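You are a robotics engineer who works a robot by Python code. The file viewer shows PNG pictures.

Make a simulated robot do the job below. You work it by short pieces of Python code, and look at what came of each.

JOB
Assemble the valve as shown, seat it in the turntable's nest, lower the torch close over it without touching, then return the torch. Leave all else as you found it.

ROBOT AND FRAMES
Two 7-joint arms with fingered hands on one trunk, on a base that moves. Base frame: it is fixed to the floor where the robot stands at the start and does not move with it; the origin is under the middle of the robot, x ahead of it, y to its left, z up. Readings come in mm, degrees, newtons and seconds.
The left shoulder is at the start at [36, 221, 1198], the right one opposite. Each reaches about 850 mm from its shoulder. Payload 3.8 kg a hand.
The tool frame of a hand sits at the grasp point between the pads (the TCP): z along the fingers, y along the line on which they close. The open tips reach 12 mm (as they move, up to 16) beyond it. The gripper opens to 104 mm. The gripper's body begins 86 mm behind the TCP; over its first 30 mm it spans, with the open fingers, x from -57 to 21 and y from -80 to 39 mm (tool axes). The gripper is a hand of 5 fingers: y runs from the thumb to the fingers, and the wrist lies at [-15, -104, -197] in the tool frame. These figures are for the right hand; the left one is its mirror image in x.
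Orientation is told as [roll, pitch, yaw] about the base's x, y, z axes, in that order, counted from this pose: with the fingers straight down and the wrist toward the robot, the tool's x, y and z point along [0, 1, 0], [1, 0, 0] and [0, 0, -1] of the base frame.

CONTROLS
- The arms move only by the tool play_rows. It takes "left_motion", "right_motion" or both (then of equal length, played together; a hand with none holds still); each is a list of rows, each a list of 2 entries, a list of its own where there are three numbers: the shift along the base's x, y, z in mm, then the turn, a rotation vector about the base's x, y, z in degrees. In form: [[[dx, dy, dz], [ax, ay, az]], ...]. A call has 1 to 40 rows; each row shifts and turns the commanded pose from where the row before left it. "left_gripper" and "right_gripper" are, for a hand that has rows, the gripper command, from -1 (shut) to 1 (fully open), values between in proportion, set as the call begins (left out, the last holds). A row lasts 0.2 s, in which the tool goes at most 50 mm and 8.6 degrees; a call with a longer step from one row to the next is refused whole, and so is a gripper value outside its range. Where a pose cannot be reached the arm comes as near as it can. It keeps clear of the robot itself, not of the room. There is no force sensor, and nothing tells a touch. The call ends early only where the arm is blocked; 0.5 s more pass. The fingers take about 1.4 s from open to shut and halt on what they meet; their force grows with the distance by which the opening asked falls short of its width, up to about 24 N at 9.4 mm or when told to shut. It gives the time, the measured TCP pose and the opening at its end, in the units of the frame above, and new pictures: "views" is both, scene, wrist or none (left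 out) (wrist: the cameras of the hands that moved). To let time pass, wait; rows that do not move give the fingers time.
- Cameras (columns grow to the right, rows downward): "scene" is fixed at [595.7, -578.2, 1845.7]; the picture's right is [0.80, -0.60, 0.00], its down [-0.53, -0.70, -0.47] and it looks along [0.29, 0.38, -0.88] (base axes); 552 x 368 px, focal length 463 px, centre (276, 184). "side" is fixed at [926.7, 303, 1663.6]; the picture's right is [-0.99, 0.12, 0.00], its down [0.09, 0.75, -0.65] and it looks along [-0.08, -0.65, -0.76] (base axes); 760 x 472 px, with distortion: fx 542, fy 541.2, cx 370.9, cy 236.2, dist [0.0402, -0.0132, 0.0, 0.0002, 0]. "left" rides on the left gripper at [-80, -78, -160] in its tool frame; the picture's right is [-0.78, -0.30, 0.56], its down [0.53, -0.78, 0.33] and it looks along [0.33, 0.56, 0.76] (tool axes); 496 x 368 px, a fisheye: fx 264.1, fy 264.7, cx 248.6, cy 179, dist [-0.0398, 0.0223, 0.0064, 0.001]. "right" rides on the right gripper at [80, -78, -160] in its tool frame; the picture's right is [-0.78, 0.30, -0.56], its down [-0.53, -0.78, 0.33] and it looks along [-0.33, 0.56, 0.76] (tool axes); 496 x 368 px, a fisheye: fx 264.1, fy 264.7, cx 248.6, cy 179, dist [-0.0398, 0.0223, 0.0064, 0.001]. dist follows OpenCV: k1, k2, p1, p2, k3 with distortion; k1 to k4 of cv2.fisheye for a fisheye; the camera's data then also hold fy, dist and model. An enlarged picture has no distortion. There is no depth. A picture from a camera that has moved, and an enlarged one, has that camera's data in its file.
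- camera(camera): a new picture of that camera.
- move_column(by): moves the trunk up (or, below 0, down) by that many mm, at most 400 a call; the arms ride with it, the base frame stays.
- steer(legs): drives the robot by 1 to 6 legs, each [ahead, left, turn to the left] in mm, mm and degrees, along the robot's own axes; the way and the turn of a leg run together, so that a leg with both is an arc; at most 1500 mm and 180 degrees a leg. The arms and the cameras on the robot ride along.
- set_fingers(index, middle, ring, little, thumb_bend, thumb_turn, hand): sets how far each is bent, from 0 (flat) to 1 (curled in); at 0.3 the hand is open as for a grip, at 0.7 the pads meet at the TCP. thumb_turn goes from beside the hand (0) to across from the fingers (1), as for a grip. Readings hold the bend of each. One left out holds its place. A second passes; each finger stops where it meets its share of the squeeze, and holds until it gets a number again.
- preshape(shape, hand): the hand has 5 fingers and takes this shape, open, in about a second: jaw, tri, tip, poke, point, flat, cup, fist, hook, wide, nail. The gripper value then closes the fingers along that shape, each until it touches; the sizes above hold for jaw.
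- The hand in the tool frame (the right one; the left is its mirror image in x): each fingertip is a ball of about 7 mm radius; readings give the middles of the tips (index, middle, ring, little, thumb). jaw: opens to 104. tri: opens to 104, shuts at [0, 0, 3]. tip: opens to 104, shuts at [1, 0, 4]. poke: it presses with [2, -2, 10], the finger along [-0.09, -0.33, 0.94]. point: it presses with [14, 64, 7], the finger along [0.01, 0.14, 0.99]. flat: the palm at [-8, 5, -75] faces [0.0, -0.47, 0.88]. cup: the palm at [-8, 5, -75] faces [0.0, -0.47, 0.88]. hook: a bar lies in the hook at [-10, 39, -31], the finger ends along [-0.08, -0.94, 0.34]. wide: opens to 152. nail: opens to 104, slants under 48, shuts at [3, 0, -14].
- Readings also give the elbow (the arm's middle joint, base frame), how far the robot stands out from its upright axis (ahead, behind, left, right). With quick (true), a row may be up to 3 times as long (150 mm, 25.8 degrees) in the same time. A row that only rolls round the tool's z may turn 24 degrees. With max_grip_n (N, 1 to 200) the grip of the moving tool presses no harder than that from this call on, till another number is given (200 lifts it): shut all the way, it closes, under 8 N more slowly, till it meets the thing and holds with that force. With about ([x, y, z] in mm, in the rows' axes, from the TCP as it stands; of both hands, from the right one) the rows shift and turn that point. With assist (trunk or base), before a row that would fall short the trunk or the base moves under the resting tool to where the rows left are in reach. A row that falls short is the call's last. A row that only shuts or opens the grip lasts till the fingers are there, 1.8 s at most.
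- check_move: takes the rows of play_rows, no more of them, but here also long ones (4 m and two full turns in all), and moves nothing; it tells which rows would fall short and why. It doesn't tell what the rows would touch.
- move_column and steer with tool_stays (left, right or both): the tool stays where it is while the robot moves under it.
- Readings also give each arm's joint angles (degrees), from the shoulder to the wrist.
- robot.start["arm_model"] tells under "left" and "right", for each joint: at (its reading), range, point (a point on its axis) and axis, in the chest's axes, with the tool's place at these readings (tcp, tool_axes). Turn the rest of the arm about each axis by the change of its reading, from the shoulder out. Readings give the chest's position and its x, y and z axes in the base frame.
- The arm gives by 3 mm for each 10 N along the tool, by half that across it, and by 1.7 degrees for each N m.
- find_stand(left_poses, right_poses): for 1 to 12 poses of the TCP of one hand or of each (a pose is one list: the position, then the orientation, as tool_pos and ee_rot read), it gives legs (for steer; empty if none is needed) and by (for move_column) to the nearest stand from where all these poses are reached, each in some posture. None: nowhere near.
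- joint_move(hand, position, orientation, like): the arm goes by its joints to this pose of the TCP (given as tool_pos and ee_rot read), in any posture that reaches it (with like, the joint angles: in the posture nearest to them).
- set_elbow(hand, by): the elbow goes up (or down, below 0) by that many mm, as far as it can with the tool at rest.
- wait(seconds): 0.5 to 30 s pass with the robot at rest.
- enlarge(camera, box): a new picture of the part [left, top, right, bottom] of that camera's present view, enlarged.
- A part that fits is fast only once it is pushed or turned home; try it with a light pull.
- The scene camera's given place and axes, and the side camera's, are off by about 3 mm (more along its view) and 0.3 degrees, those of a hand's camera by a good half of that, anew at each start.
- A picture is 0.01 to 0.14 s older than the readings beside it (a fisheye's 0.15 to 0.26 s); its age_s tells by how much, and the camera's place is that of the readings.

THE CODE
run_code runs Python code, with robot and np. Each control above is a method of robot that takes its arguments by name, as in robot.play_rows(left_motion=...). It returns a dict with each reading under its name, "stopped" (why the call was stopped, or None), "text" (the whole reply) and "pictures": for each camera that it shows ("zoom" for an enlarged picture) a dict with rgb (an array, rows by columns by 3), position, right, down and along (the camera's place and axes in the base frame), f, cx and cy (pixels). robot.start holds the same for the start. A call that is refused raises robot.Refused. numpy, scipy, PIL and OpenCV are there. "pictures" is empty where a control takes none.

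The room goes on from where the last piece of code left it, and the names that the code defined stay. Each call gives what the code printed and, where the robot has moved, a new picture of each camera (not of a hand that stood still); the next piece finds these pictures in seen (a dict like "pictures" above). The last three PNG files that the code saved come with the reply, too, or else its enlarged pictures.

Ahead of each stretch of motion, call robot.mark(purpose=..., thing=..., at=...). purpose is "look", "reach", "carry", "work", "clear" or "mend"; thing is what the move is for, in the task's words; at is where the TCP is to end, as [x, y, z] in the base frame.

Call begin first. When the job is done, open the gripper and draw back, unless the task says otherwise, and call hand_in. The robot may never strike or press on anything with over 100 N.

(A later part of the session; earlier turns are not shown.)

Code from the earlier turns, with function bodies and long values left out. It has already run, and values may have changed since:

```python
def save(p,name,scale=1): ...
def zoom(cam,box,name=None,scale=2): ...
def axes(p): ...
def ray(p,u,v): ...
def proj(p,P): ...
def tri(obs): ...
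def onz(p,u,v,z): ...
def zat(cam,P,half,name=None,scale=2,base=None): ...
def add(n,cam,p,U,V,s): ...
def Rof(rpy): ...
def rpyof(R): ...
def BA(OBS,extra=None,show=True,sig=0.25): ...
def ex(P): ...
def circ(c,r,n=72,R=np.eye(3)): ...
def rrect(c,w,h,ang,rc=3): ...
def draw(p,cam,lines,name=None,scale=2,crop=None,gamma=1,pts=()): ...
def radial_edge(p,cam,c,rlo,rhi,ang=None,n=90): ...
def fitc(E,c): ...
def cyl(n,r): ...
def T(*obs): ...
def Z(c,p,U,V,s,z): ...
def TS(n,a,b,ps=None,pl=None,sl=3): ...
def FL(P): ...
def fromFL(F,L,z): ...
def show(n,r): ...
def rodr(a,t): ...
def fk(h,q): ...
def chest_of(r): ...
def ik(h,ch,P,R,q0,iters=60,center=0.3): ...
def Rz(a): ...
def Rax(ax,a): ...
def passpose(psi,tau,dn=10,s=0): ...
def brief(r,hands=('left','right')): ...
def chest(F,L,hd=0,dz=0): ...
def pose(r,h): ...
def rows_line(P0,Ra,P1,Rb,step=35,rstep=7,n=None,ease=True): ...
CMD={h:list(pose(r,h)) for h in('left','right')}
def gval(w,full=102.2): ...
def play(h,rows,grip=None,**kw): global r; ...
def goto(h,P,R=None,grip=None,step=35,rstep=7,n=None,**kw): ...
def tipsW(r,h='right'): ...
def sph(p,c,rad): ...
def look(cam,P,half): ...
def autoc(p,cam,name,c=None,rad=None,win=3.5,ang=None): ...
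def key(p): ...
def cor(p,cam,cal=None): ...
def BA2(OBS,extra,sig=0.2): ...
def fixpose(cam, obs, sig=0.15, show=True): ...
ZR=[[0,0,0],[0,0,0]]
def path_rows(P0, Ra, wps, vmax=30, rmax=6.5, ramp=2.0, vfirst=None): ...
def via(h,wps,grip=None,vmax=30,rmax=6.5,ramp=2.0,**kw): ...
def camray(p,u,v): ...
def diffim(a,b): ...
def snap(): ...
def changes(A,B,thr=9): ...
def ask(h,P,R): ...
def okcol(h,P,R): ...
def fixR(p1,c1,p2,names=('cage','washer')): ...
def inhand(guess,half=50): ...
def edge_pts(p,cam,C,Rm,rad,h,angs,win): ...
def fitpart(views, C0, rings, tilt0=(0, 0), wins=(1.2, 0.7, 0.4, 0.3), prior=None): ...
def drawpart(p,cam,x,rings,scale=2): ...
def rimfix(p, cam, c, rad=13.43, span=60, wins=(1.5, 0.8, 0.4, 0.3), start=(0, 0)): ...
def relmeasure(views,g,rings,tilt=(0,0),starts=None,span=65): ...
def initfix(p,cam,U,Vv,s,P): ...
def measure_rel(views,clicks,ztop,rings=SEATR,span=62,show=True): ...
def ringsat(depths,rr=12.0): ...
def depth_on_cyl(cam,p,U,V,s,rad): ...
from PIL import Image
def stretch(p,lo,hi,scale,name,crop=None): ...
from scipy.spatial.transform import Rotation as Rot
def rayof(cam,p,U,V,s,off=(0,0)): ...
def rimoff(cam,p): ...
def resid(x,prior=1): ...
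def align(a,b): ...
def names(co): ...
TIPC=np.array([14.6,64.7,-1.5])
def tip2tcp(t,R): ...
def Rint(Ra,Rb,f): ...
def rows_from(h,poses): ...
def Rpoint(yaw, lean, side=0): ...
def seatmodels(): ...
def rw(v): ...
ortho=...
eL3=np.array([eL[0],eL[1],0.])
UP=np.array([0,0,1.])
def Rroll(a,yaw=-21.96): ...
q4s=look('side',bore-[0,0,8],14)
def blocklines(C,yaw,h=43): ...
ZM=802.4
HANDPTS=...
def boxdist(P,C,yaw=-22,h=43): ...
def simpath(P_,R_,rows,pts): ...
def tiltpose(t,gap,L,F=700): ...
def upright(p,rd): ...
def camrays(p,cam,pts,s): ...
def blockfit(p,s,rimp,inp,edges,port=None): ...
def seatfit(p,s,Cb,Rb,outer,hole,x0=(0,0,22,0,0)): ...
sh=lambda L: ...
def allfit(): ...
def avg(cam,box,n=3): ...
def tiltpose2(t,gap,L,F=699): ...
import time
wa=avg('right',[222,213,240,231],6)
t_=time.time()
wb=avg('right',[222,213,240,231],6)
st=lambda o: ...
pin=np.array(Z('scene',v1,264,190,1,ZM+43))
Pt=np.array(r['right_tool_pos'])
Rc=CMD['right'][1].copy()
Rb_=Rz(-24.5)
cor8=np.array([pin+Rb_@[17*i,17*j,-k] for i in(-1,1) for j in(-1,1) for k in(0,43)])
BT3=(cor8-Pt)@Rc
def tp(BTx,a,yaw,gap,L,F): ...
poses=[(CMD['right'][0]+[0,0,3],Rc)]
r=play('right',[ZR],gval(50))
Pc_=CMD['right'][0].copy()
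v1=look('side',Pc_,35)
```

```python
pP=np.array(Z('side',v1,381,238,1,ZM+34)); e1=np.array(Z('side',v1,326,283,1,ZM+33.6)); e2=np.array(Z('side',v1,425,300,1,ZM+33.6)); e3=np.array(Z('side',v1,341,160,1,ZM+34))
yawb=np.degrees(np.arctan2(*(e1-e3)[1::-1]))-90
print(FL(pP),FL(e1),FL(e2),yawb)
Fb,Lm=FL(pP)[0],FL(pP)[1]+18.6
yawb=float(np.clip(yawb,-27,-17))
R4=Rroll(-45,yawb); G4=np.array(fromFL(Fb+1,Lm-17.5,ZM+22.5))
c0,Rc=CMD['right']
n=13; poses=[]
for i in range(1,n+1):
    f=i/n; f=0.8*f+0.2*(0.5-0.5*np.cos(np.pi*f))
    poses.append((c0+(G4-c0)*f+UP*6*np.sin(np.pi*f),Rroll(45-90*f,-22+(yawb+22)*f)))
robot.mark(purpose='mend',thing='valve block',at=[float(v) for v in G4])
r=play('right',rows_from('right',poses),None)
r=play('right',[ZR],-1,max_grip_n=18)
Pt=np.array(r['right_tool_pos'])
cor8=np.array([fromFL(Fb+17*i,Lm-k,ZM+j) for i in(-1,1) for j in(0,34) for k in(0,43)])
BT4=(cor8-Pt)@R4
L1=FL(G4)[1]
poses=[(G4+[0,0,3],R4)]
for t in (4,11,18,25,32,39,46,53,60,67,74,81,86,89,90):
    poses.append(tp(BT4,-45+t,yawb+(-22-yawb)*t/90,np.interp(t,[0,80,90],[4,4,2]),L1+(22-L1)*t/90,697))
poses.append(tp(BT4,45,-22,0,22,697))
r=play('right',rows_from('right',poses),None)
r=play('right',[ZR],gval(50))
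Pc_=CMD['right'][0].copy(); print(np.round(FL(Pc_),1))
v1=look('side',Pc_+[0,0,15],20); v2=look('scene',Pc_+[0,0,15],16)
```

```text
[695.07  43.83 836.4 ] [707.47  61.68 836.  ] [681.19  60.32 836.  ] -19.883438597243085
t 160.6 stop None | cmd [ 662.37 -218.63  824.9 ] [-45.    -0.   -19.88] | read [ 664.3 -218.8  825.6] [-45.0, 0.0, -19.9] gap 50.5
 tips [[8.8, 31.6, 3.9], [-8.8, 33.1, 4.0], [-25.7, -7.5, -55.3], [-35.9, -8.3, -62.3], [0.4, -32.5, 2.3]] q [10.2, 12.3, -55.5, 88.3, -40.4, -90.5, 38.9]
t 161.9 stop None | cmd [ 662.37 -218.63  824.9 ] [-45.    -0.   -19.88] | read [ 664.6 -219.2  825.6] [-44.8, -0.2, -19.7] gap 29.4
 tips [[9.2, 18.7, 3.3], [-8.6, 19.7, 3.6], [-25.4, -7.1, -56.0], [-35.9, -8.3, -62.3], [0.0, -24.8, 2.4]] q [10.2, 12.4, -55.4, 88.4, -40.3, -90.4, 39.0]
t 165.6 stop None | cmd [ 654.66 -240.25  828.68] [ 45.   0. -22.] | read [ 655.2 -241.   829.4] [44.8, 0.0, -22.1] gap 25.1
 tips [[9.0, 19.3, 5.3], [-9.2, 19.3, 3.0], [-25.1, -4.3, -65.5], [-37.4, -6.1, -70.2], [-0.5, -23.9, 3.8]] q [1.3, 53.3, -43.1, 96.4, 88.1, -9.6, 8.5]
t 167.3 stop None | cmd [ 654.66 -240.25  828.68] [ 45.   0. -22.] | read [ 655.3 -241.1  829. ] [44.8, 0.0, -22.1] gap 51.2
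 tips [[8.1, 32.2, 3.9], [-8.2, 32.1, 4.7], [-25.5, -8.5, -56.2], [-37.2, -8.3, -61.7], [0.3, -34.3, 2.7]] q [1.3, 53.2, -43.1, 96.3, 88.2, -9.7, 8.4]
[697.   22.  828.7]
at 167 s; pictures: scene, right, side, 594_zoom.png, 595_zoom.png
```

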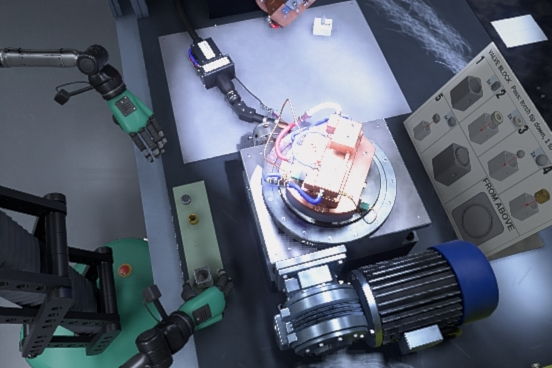

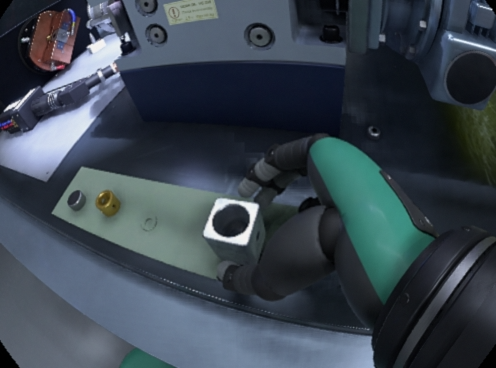

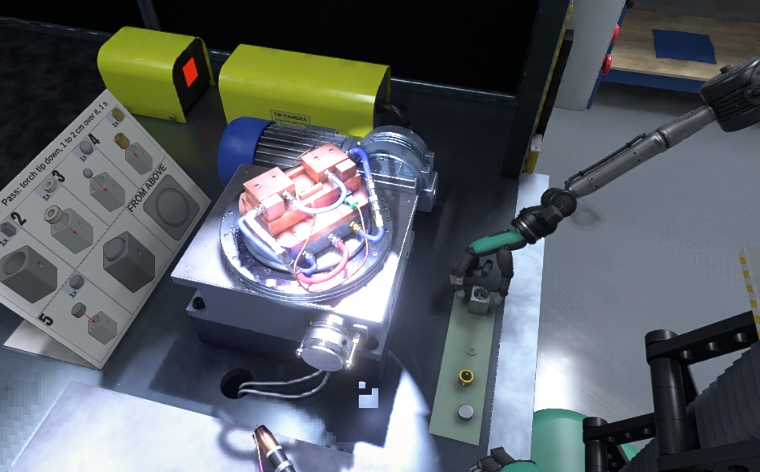

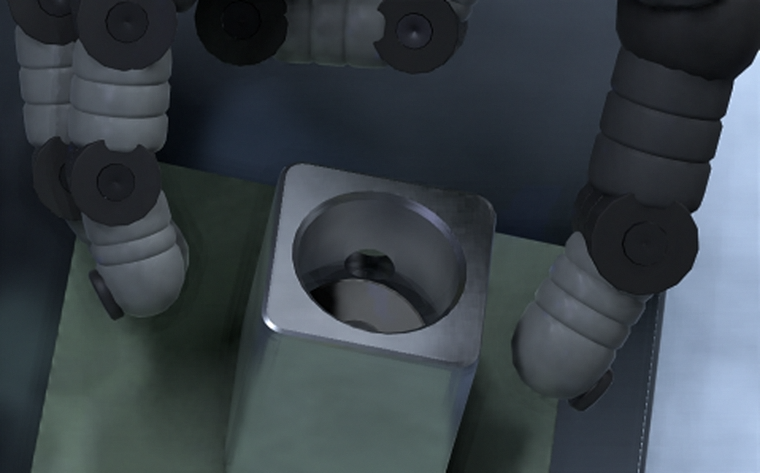

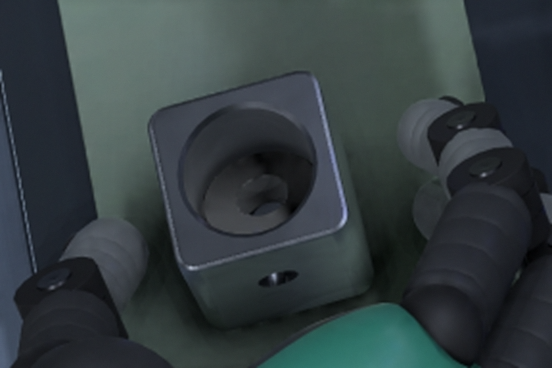

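```python
def avglook(cam,P,half,n=4):
    acc=[look(cam,P,half) for i in range(n)]
    p=dict(acc[0]); p['rgb']=np.mean([x['rgb'] for x in acc],0).astype(np.uint8); return p
g0=np.array(Z('side',v1,379,262,1,845.34))
s6=avglook('side',g0-[0,0,8],14); c6=avglook('scene',g0-[0,0,8],14)
o=rimfix(s6,'side',g0); print(o); bore=np.array(o[0]); print(FL(bore)); print(rimfix(c6,'scene',bore))
o1=ortho(q4s,'side',[647.31,-255.56],bore[2]); o2=ortho(s6,'side',bore[:2],bore[2])
st=lambda o:(np.clip((o-5)/110,0,1)**0.7*255).astype(np.uint8)
Image.fromarray(np.hstack([st(o1),st(o2)])).save('d_a.png')
nT=Rot.from_rotvec(np.radians([-22.3,10.83,0])).as_matrix(); sx=[0.72,1.48,22.95]
draw(s6,'side',seatmodels(),name='d_b.png',scale=2,gamma=0.45)
draw(c6,'scene',seatmodels(),name='d_c.png',scale=3,gamma=0.45)
```

```text
(array([ 654.82, -234.44,  845.34]), np.float64(0.014670428301542535))
[694.98  27.45 845.34]
(array([ 654.73, -234.6 ,  845.34]), np.float64(0.013207552759321943))
at 167 s; pictures: d_a.png, d_b.png, d_c.png
```

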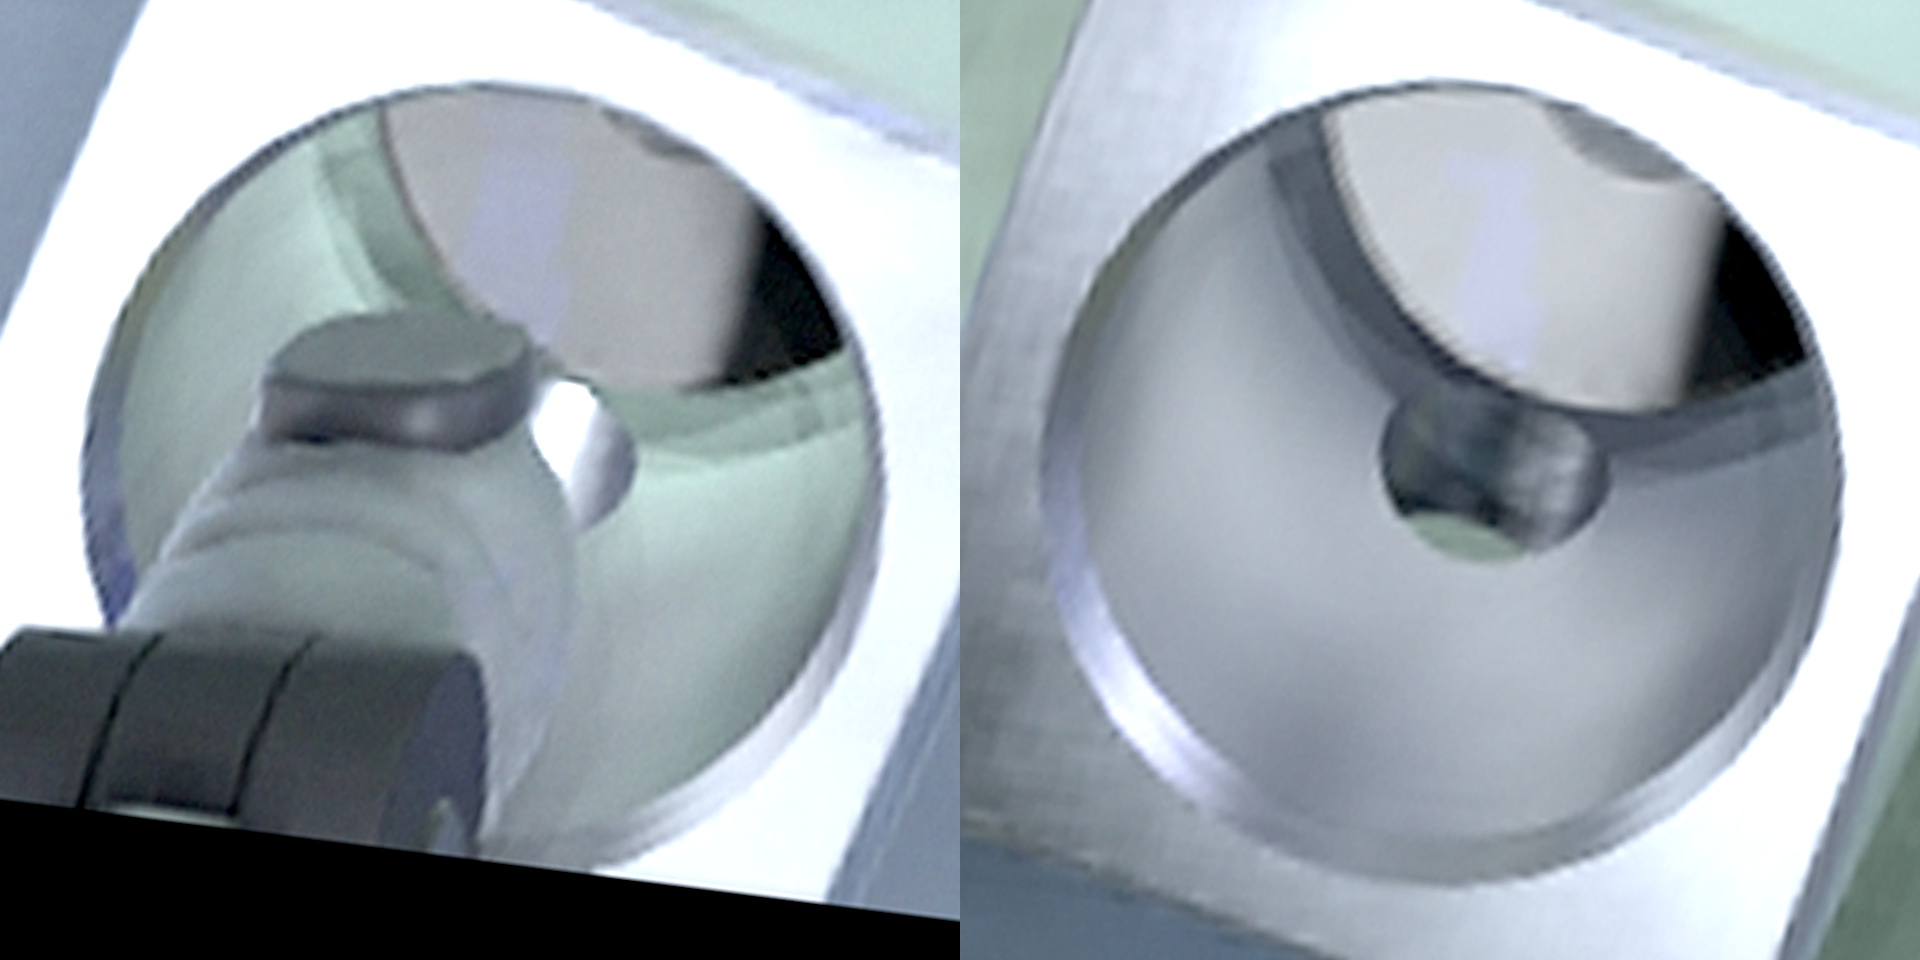

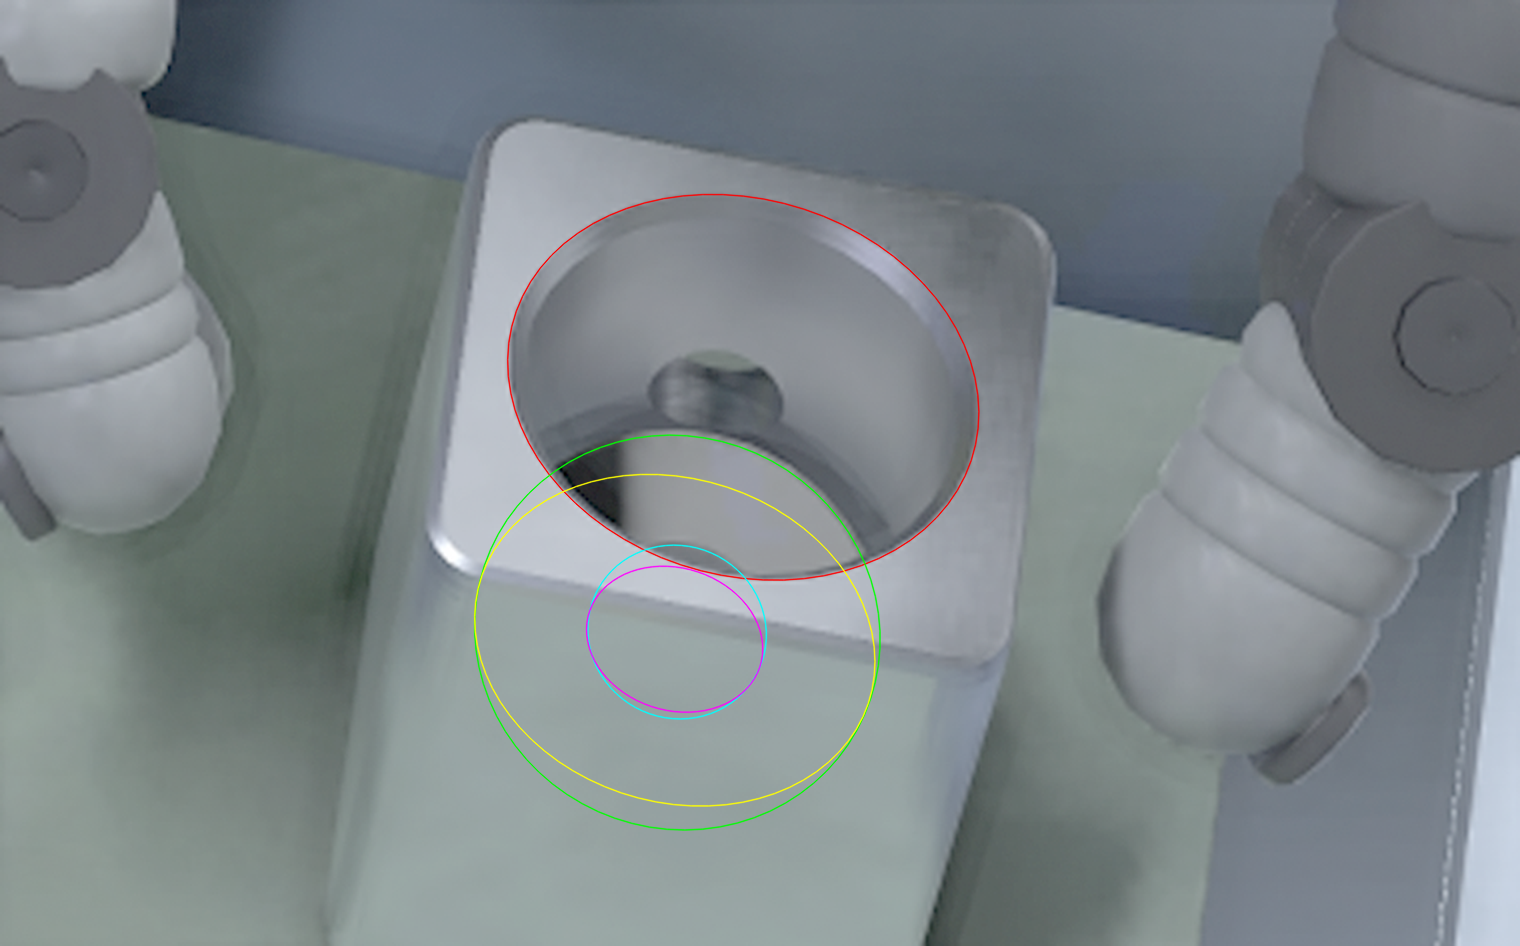

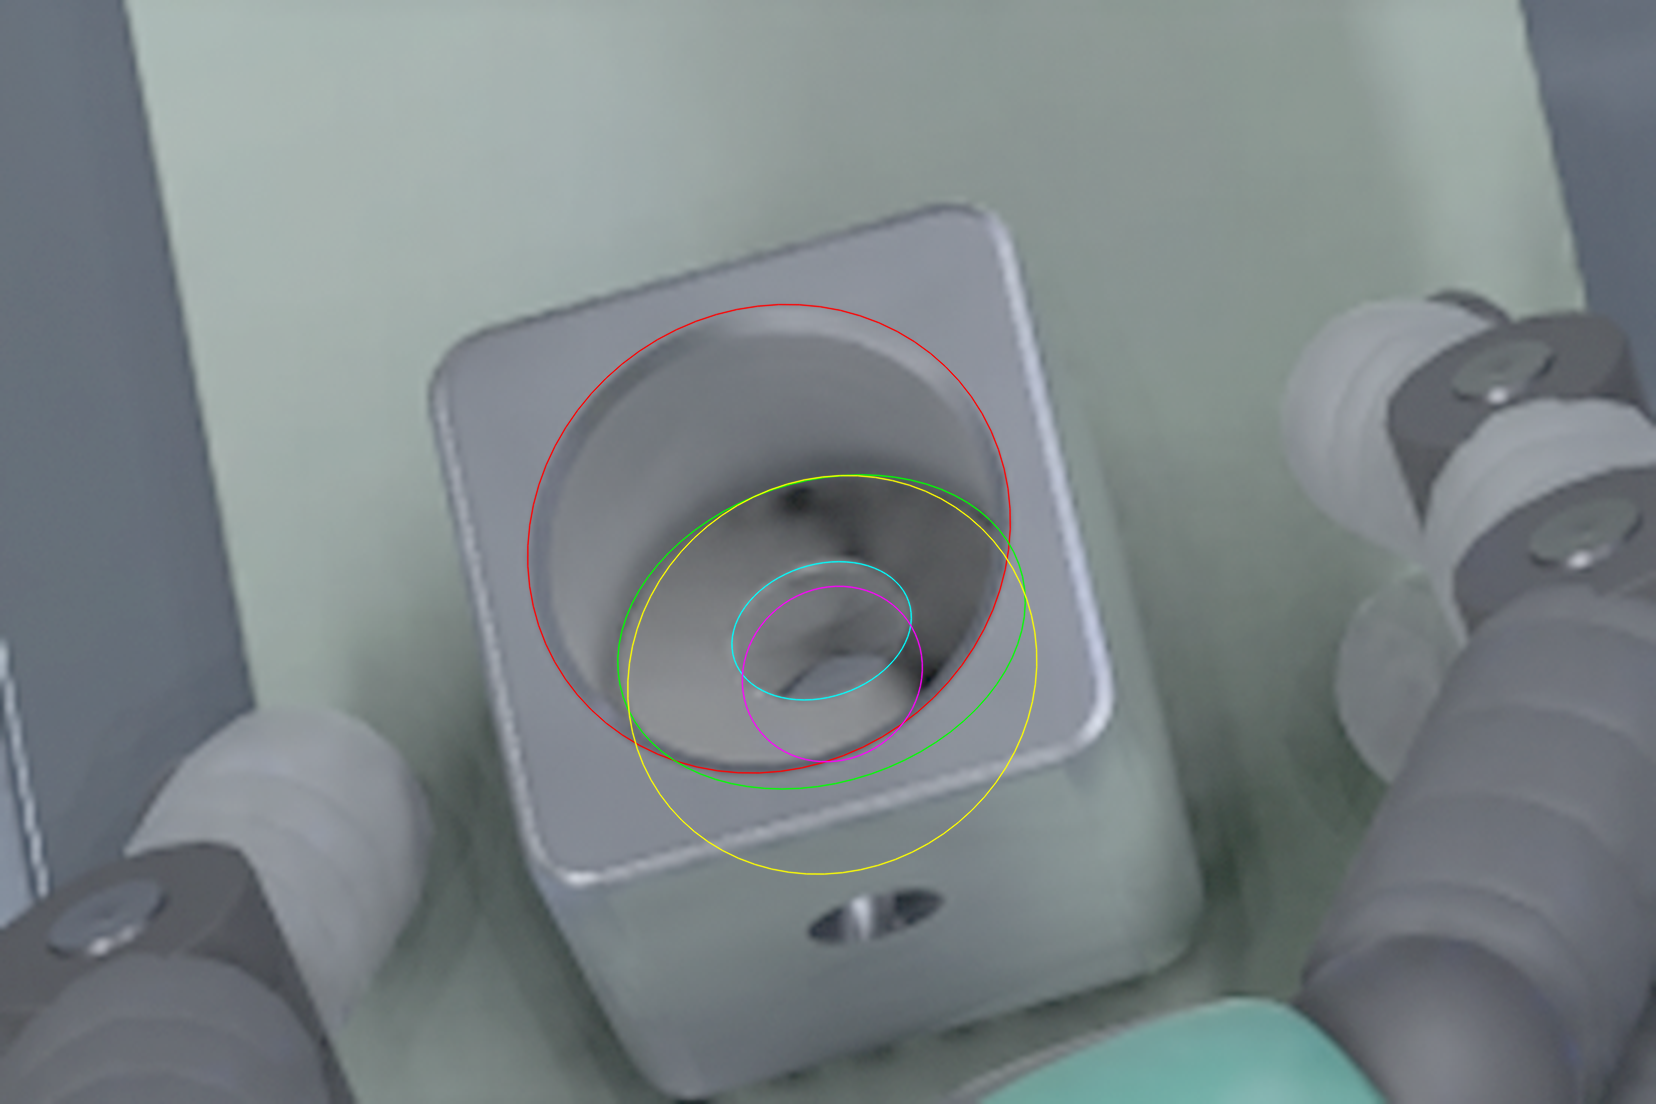

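```python
bore=np.array([654.8,-234.5,845.34])
Ra=Rpoint(68,8); tH=bore+[0,0,16]-1.0*eL3
Ph=tip2tcp(tH,Ra)
c0,Rc=CMD['right']; back=c0-40*Rc[:,2]
poses=[(c0-8*Rc[:,2],Rc),(c0-22*Rc[:,2],Rc)]
n=14
for i in range(1,n+1):
    f=i/n; f=0.8*f+0.2*(0.5-0.5*np.cos(np.pi*f))
    b_=(1-f)**2*(c0-30*Rc[:,2])+2*f*(1-f)*(c0-85*Rc[:,2]+UP*10)+f*f*Ph
    poses.append((b_,Rint(Rc,Ra,f)))
rows=rows_from('right',poses); print(max(np.linalg.norm(x[1]) for x in rows))
op=HANDPTS['tri'].copy(); op[:3,1]=[33,33,-33]
print([(float(a_),float(b_)) for a_,b_ in simpath(c0,Rc,rows,op)])
robot.mark(purpose='mend',thing='white seat',at=[float(v) for v in Ph])
r=play('right',rows,None)
r=robot.preshape(shape='point',hand='right')
print(tipsW(r)-bore)
v1=look('side',bore+[0,0,8],22); v3=look('right',bore+[0,0,0],25)
```

```text
8.350680904128966
[(16.0, 6.0), (26.0, 6.0), (38.0, 14.0), (44.0, 18.0), (50.0, 21.0), (56.0, 25.0), (60.0, 27.0), (64.0, 29.0), (66.0, 30.0), (67.0, 30.0), (68.0, 30.0), (67.0, 28.0), (65.0, 26.0), (62.0, 23.0), (59.0, 21.0), (55.0, 18.0)]
t 171.0 stop None | cmd [ 644.5  -298.89  877.93] [-0.58 16.05 67.96] | read [ 643.9 -300.3  878.5] [-0.6, 16.1, 68.4] gap 51.2
 tips [[8.1, 32.2, 3.9], [-8.2, 32.1, 4.7], [-24.8, -7.3, -54.8], [-35.9, -7.3, -61.4], [0.0, -32.6, 2.5]] q [32.4, 50.2, -52.3, 96.5, 72.8, -70.0, -57.9]
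[[  0.11  -3.07  15.24]
 [  2.61 -64.53  85.26]
 [ 17.05 -70.05  91.06]
 [ 28.22 -74.61  95.05]
 [-11.92 -24.57  49.06]]
at 173 s; pictures: scene, right, side, 607_zoom.png, 609_zoom.png
```

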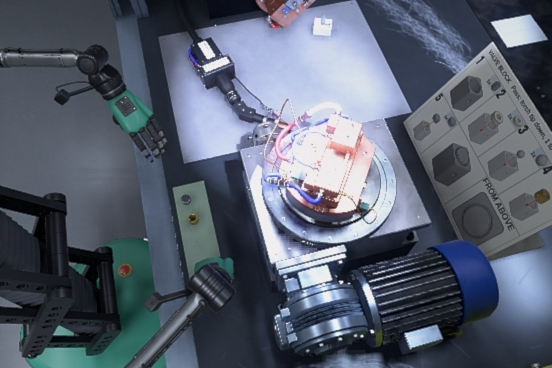

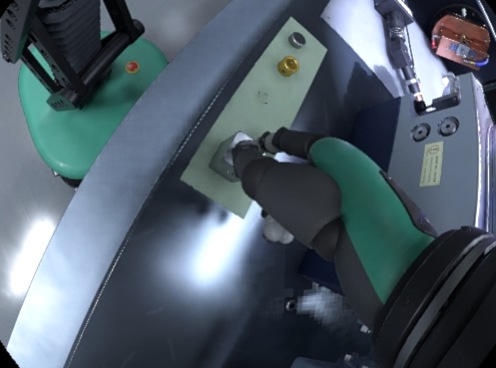

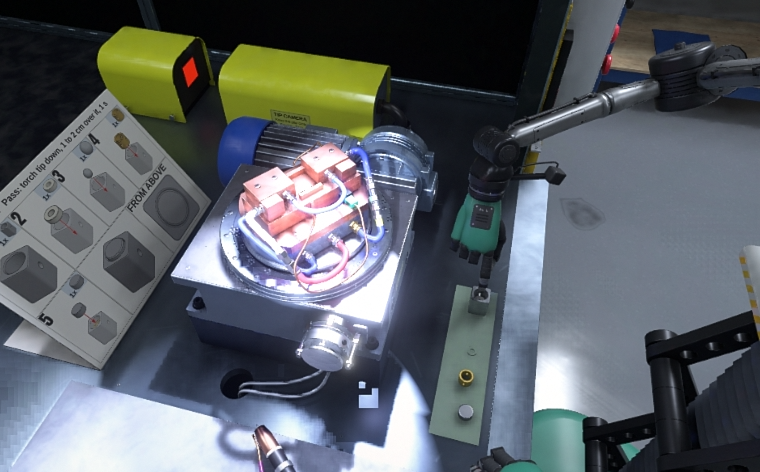

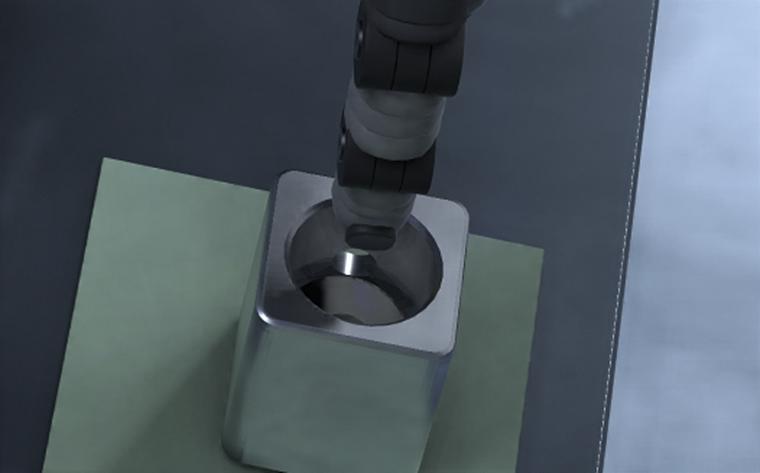

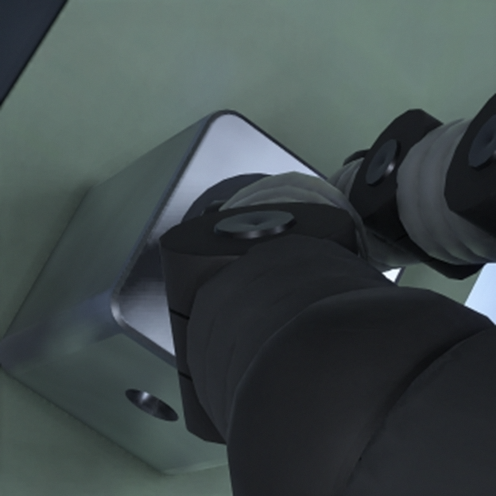

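```python
hi=np.array([np.cos(np.radians(-113)),np.sin(np.radians(-113)),0])
robot.mark(purpose='mend',thing='white seat',at=[float(v) for v in CMD['right'][0]+[0,0,-46]+11*hi])
rows=[rw([-0.8,0,-7]),rw([-0.7,-0.2,-9]),rw([-0.4,-0.6,-6]),rw([0,-0.5,-4])]+[rw(2.4*hi+[0,0,-5])]*4
r=play('right',rows,None)
print(tipsW(r)[0]-bore, r['right_bend'])
s7=avglook('side',bore-[0,0,8],14)
draw(s7,'side',seatmodels(),name='d_a.png',scale=2,gamma=0.45)
v2=look('left',bore-[0,0,15],25)
```

```text
t 174.7 stop None | cmd [ 638.85 -309.03  831.93] [-0.58 16.05 67.96] | read [ 642.7 -305.   841.8] [-0.4, 13.6, 68.2] gap 0.0
 tips [[14.2, 68.0, -3.4], [-9.9, -7.0, -58.5], [-25.2, -9.6, -62.4], [-37.8, -10.3, -66.8], [17.2, 30.4, -26.9]] q [29.8, 48.4, -52.3, 90.0, 74.9, -65.4, -64.3]
[ -0.47  -3.13 -16.32] [0.25, 1.0, 1.0, 1.0, 0.99, 0.87]
at 175 s; pictures: scene, right, side, d_a.png
```

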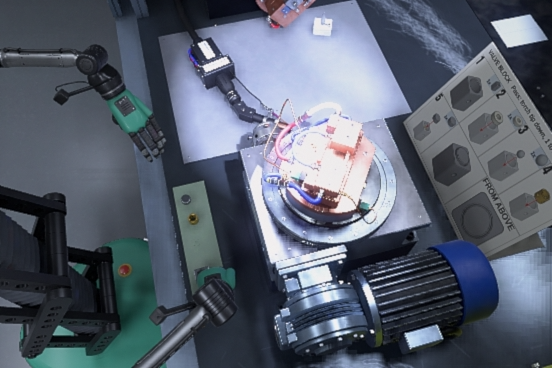

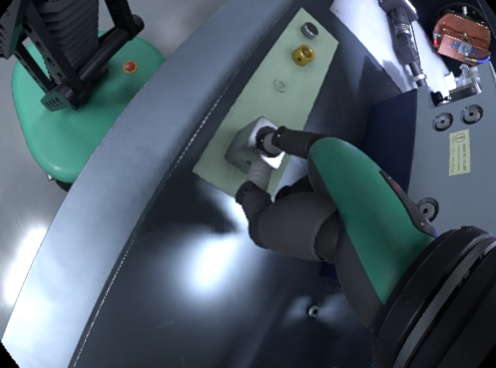

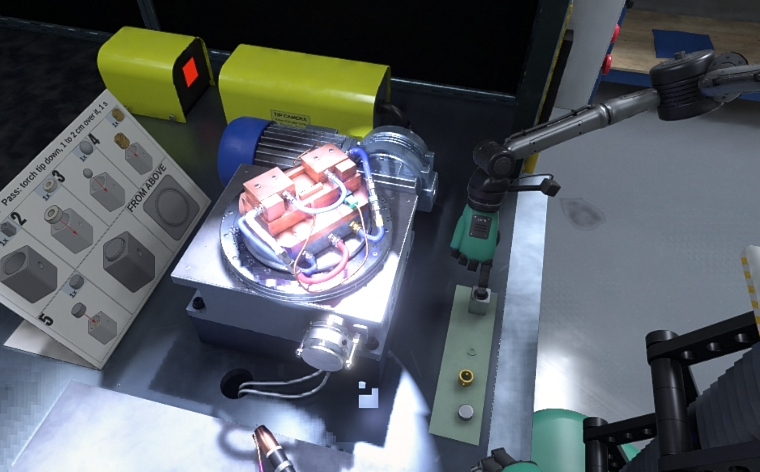

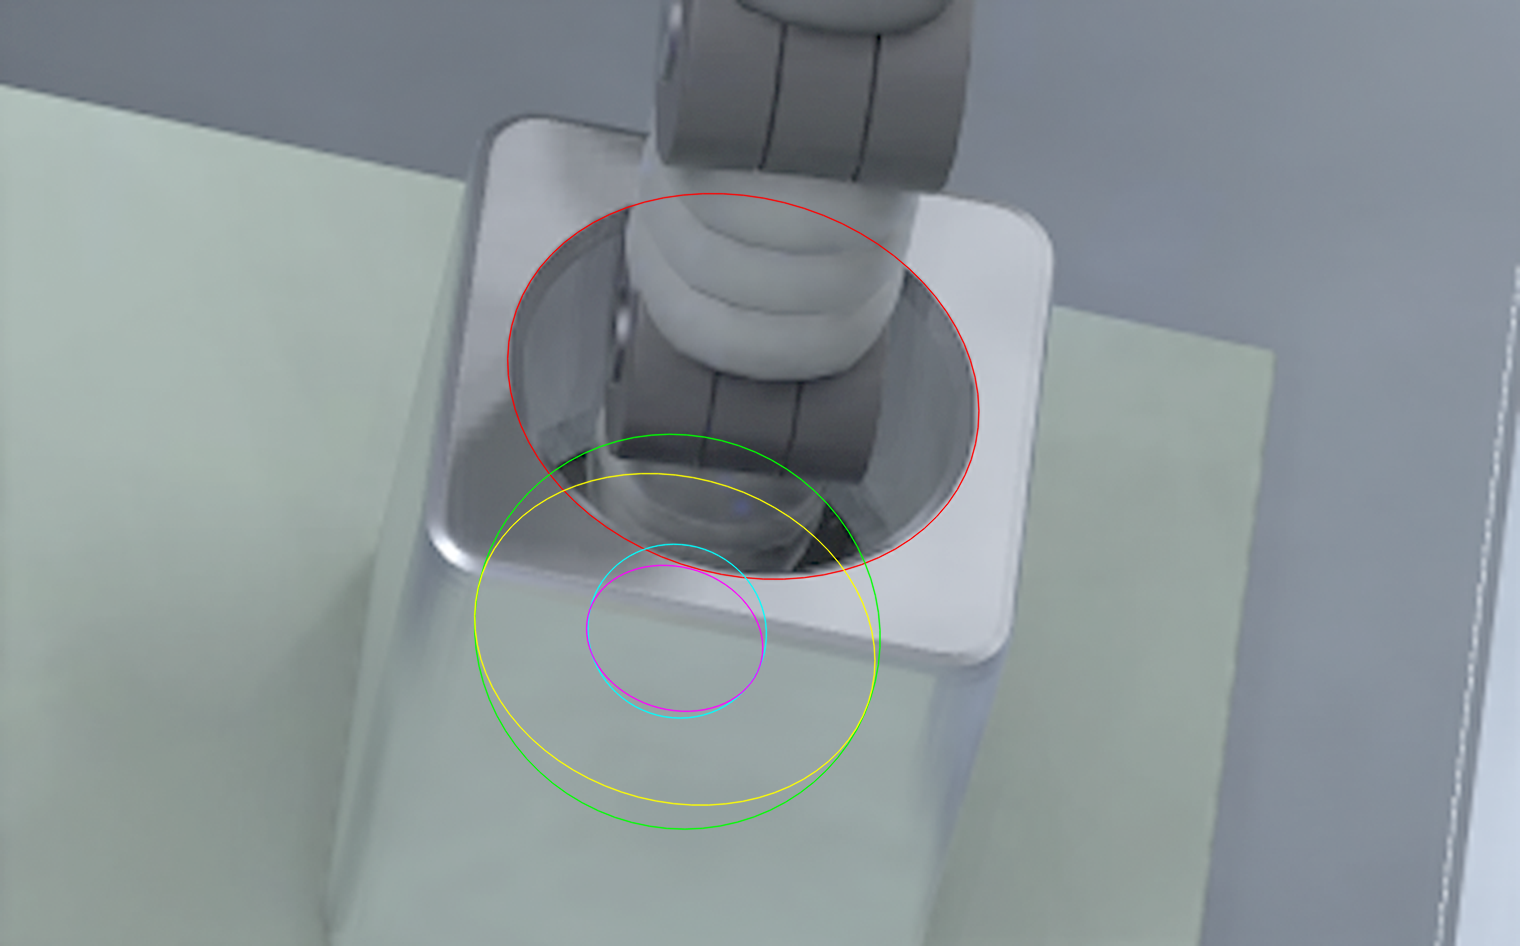

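```python
r=play('right',[rw(2.2*hi+[0,0,-4.3])]*2,None)
print(tipsW(r)[0]-bore, r['right_bend'])
s8=avglook('side',bore-[0,0,8],14)
r=robot.wait(seconds=8)
print(r['right_tool_pos'],r['right_ee_rot'],tipsW(r)[0]-bore, r['right_bend'])
s9=avglook('side',bore-[0,0,8],14)
st=lambda o:(np.clip((o-3.)/100,0,1)**0.7*255).astype(np.uint8)
Image.fromarray(np.vstack([st(p['rgb'])[170:310,230:530] for p in (s7,s8,s9)])).resize((900,1260),Image.LANCZOS).save('d_a.png')
```

```text
t 175.6 stop None | cmd [ 637.13 -313.08  823.33] [-0.58 16.05 67.96] | read [ 643.3 -307.8  839.2] [-0.6, 12.1, 68.2] gap 0.0
 tips [[14.6, 69.8, -3.8], [-9.9, -7.0, -58.5], [-25.2, -9.6, -62.4], [-37.8, -10.3, -66.8], [17.2, 30.4, -26.9]] q [29.4, 48.3, -51.6, 88.4, 77.0, -64.7, -66.8]
[  0.54  -3.79 -17.21] [0.23, 1.0, 1.0, 1.0, 0.99, 0.87]
[644.5, -301.8, 839.5] [-0.4, 11.6, 68.1] [  0.05  -4.85 -19.54] [0.28, 1.0, 1.0, 1.0, 0.99, 0.87]
at 184 s; pictures: scene, side, d_a.png
```

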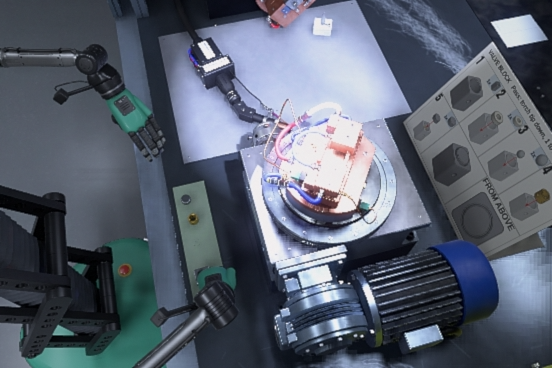

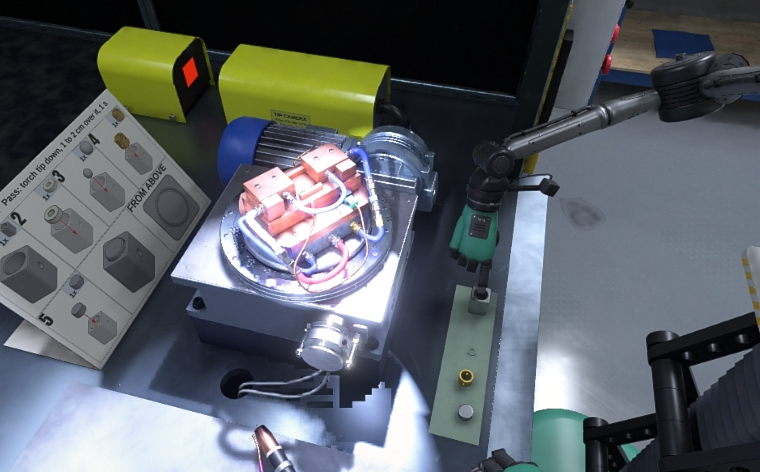

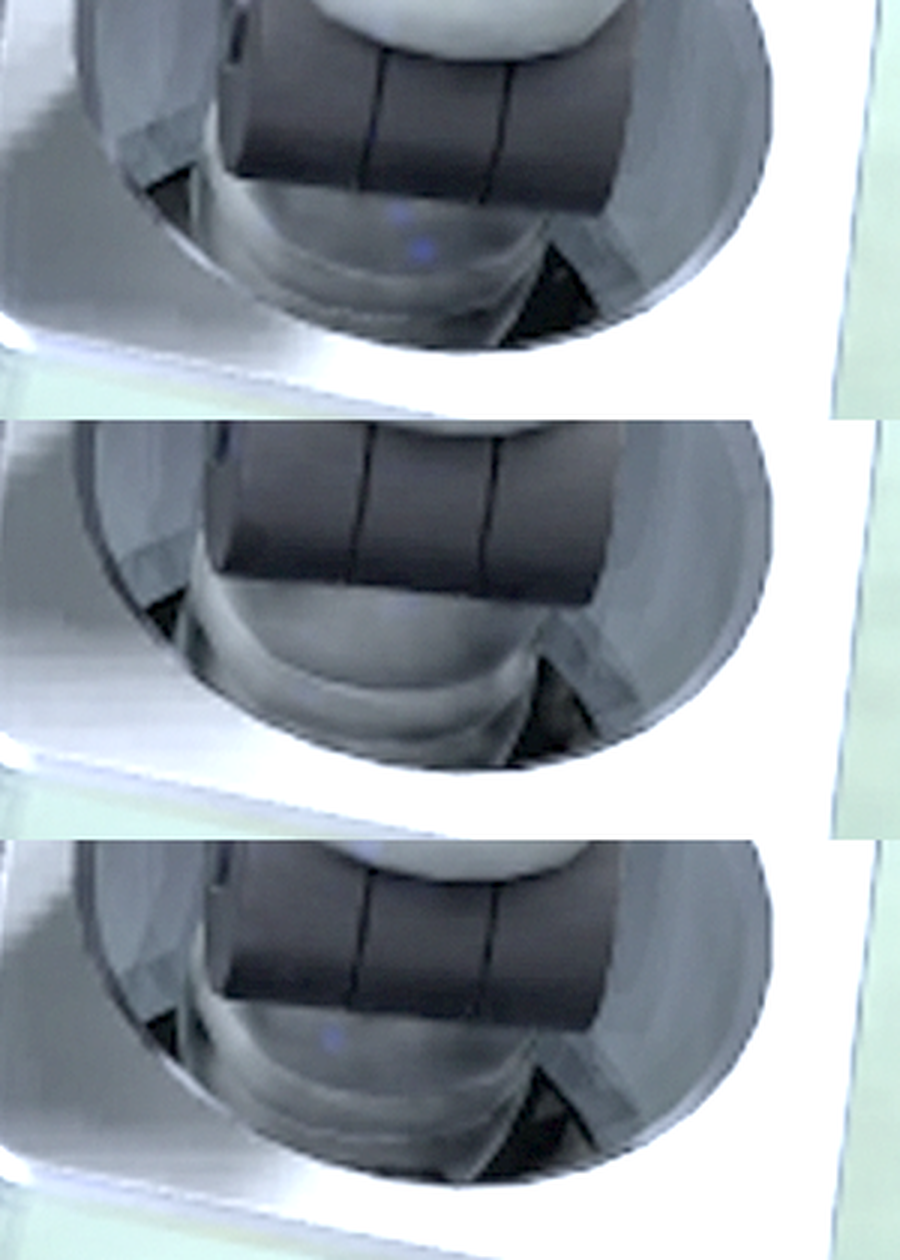

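```python
RL=Rroll(-56); GL=np.array([bore[0],bore[1],ZM+26.5])+3*eL3
cL,RcL=CMD['left']
preL=GL-55*RL[:,2]
n=13; posesL=[]
ctrl=GL-140*RL[:,2]
for i in range(1,n+1):
    f=i/n; f=0.7*f+0.3*(0.5-0.5*np.cos(np.pi*f))
    posesL.append(((1-f)**2*cL+2*f*(1-f)*ctrl+f*f*preL,Rint(RcL,RL,min(1,f*1.0))))
posesL+=[(GL-d*RL[:,2],RL) for d in (40,26,14,5,0)]
rowsL=rows_from('left',posesL); print(max(np.linalg.norm(x[1]) for x in rowsL),max(np.linalg.norm(x[0]) for x in rowsL))
op=HANDPTS['tri'].copy(); op[:3,1]=[36,36,-36]; op[:,0]*=-1
print([(float(a_),float(b_)) for a_,b_ in simpath(cL,RcL,rowsL,op)])
print(robot.check_move(left_motion=rowsL)['text'][:500])
out=ik('left',chest_of(r),GL,RL,np.array(r['left_joint angles'])); print(np.round(out[0]),[np.round(FL(p_)) for p_ in out[3][3:]])
```

```text
7.349634319795284 34.3214250235604
[(68.0, 272.0), (70.0, 246.0), (71.0, 219.0), (72.0, 189.0), (72.0, 160.0), (71.0, 133.0), (70.0, 109.0), (67.0, 89.0), (64.0, 71.0), (60.0, 57.0), (54.0, 45.0), (47.0, 36.0), (41.0, 29.0), (32.0, 18.0), (24.0, 12.0), (18.0, 11.0), (13.0, 11.0), (10.0, 11.0)]
every row is in reach
left fingertips at the last pose, as now bent (base frame): [[708.0, -260.0, 833.0], [712.0, -252.0, 819.0], [718.0, -241.0, 807.0], [724.0, -217.0, 805.0], [601.0, -212.0, 829.0]]
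[  2.   5. -42.  79.  31. -15.  39.] [array([ 350.,  402., 1030.]), array([425., 343., 977.]), array([591., 202., 927.]), array([624., 166., 902.])]
at 184 s; pictures: scene, side
```

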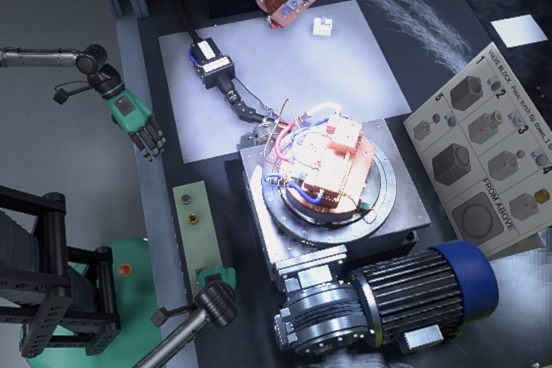

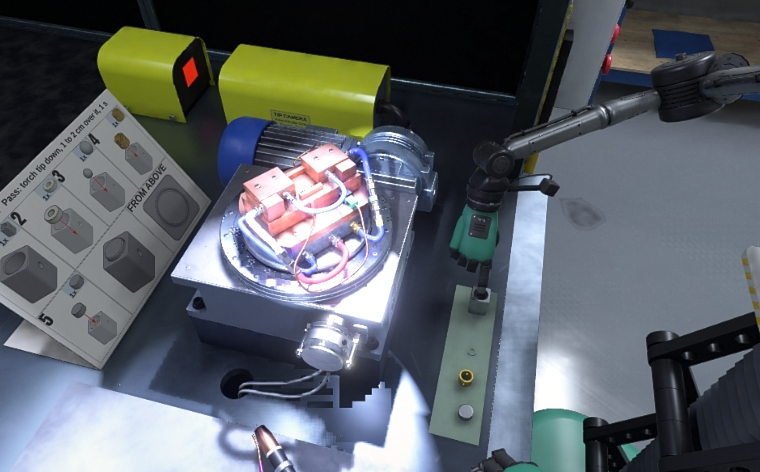

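```python
def play2(rl,rr_,gl=None,gr=None,**kw):
    n=max(len(rl),len(rr_)); rl=list(rl)+[ZR]*(n-len(rl)); rr_=list(rr_)+[ZR]*(n-len(rr_))
    a=dict(left_motion=rl,right_motion=rr_); 
    if gl is not None: a['left_gripper']=float(gl)
    if gr is not None: a['right_gripper']=float(gr)
    out=robot.play_rows(**a,**kw)
    for h,rows in(('left',rl),('right',rr_)):
        P_,R_=CMD[h]
        for dp,dr in rows: P_=P_+np.array(dp); R_=Rot.from_rotvec(np.radians(dr)).as_matrix()@R_
        CMD[h]=[P_,R_]
        print(h,'cmd',np.round(P_,1),np.round(rpyof(R_),1),'read',out[h+'_tool_pos'],out[h+'_ee_rot'],'gap',out[h+'_finger_gap'])
    print('t',out['clock'],'stopped',out['stopped'])
    return out
tnow=CMD['right'][0]+Ra@TIPC-bore; print(tnow, tnow@hi)
tgt=-2.6*hi+[0,0,-17.0]; D=tgt-tnow
fl_=np.cumsum([5,4,3,3,2,2,1.5])/20.5; fv=np.cumsum([3,5,6,4,2.5,1,0])/21.5
posesR=[(CMD['right'][0]+D*[a_,a_,b_],Ra) for a_,b_ in zip(fl_,fv)]
r=play('right',rows_from('right',posesR),None)
robot.mark(purpose='mend',thing='valve block',at=[float(v) for v in GL])
r=robot.preshape(shape='tri',hand='left')
r=play('left',rowsL,gval(54))
print(np.round(tipsW(r,'left')-[0,0,ZM],1), tipsW(r)[0]-bore)
v1=look('side',bore-[0,0,8],30); v2=look('left',bore-[0,0,8],40)
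```

```text
[ -7.74 -15.11 -38.6 ] 16.93888072104032
t 185.5 stop None | cmd [ 645.89 -295.57  844.93] [-0.58 16.05 67.96] | read [ 647.4 -294.   846.1] [-0.4, 15.4, 68.3] gap 95.8
 tips [[11.5, 52.2, 2.5], [-9.9, -7.0, -58.5], [-25.2, -9.6, -62.4], [-37.8, -10.3, -66.8], [17.2, 30.4, -26.9]] q [30.8, 47.2, -53.3, 91.8, 71.6, -67.0, -60.3]
t 190.7 stop None | cmd [ 655.92 -231.72  828.9 ] [-56.     0.   -21.96] | read [ 657.1 -233.4  828.4] [-56.1, -0.1, -21.8] gap 55.0
 tips [[-9.3, 34.4, 4.1], [9.7, 35.5, 4.2], [25.0, -7.5, -55.2], [36.2, -8.1, -62.0], [0.7, -34.7, 2.4]] q [-0.8, 2.4, -37.3, 79.5, 37.0, -16.7, 28.2]
[[ 685.8 -254.1   31.5]
 [ 690.8 -244.8   15.7]
 [ 672.3 -175.1   36. ]
 [ 676.2 -163.9   30.5]
 [ 624.3 -222.    24. ]] [ -0.96  -2.24 -18.91]
at 191 s; pictures: scene, right, left, side, 635_zoom.png, 637_zoom.png
```

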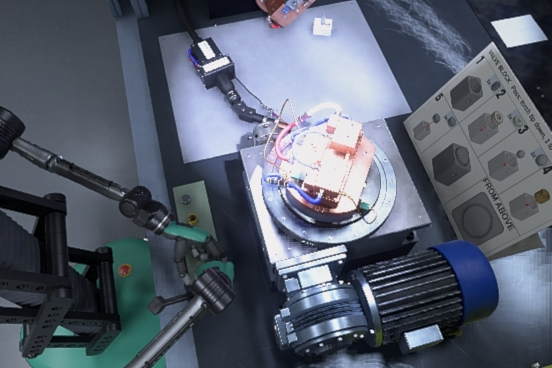

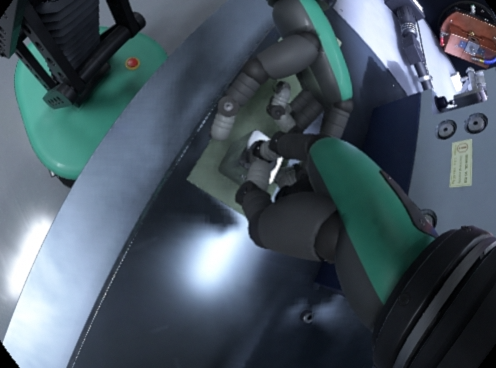

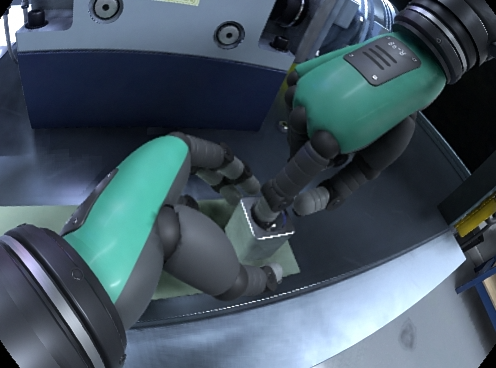

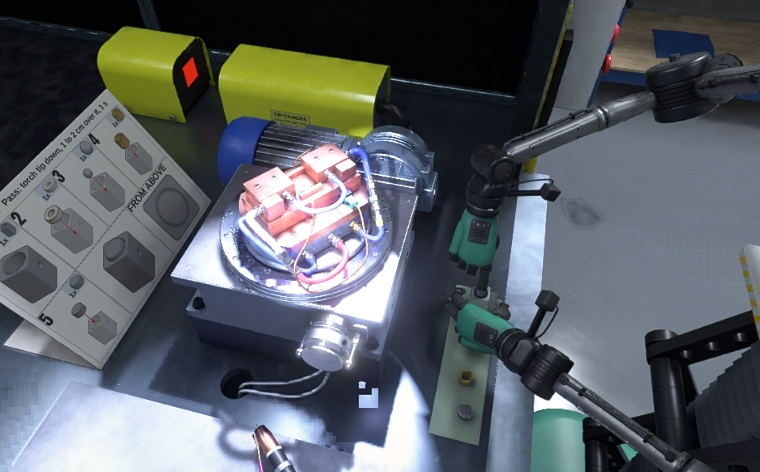

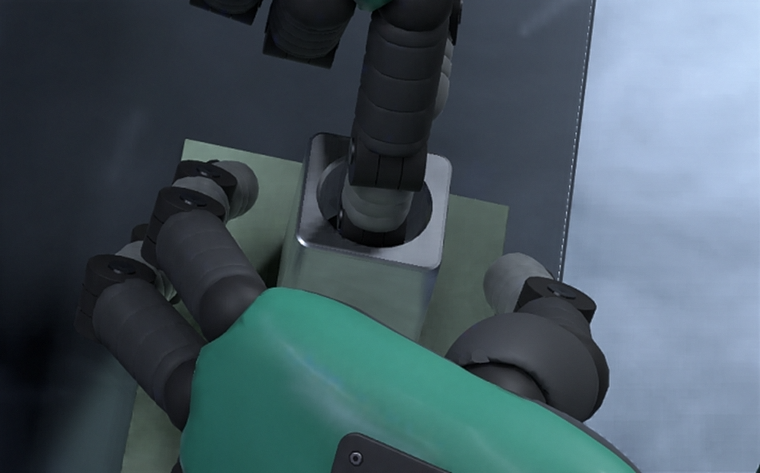

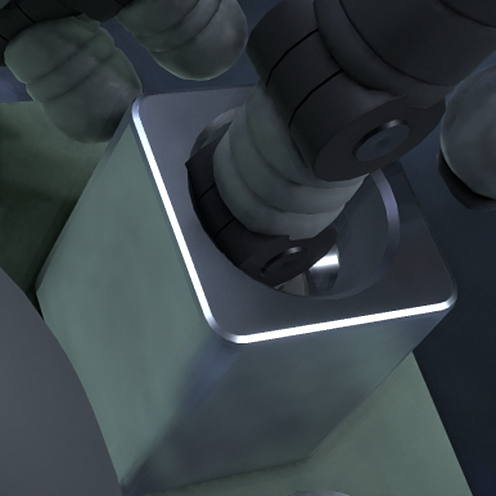

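```python
l1=avglook('left',bore-[0,0,8],20); s1=avglook('side',bore-[0,0,8],14); r1=avglook('right',bore-[0,0,8],20)
draw(l1,'left',seatmodels(),name='d_a.png',scale=2.5,gamma=0.5)
draw(s1,'side',seatmodels(),name='d_b.png',scale=2,gamma=0.45)
draw(r1,'right',seatmodels(),name='d_c.png',scale=2.5,gamma=0.5)
print(r['right_fingertips'],r['right_bend'],r['right_tool_pos'],r['right_ee_rot'])
```

```text
[[14.7, 62.2, 0.0], [-9.9, -7.0, -58.5], [-25.2, -9.6, -62.4], [-37.8, -10.3, -66.8], [17.2, 30.4, -26.9]] [0.3, 1.0, 1.0, 1.0, 0.99, 0.87] [645.4, -297.7, 843.7] [-0.5, 16.0, 68.3]
at 191 s; pictures: d_a.png, d_b.png, d_c.png
```

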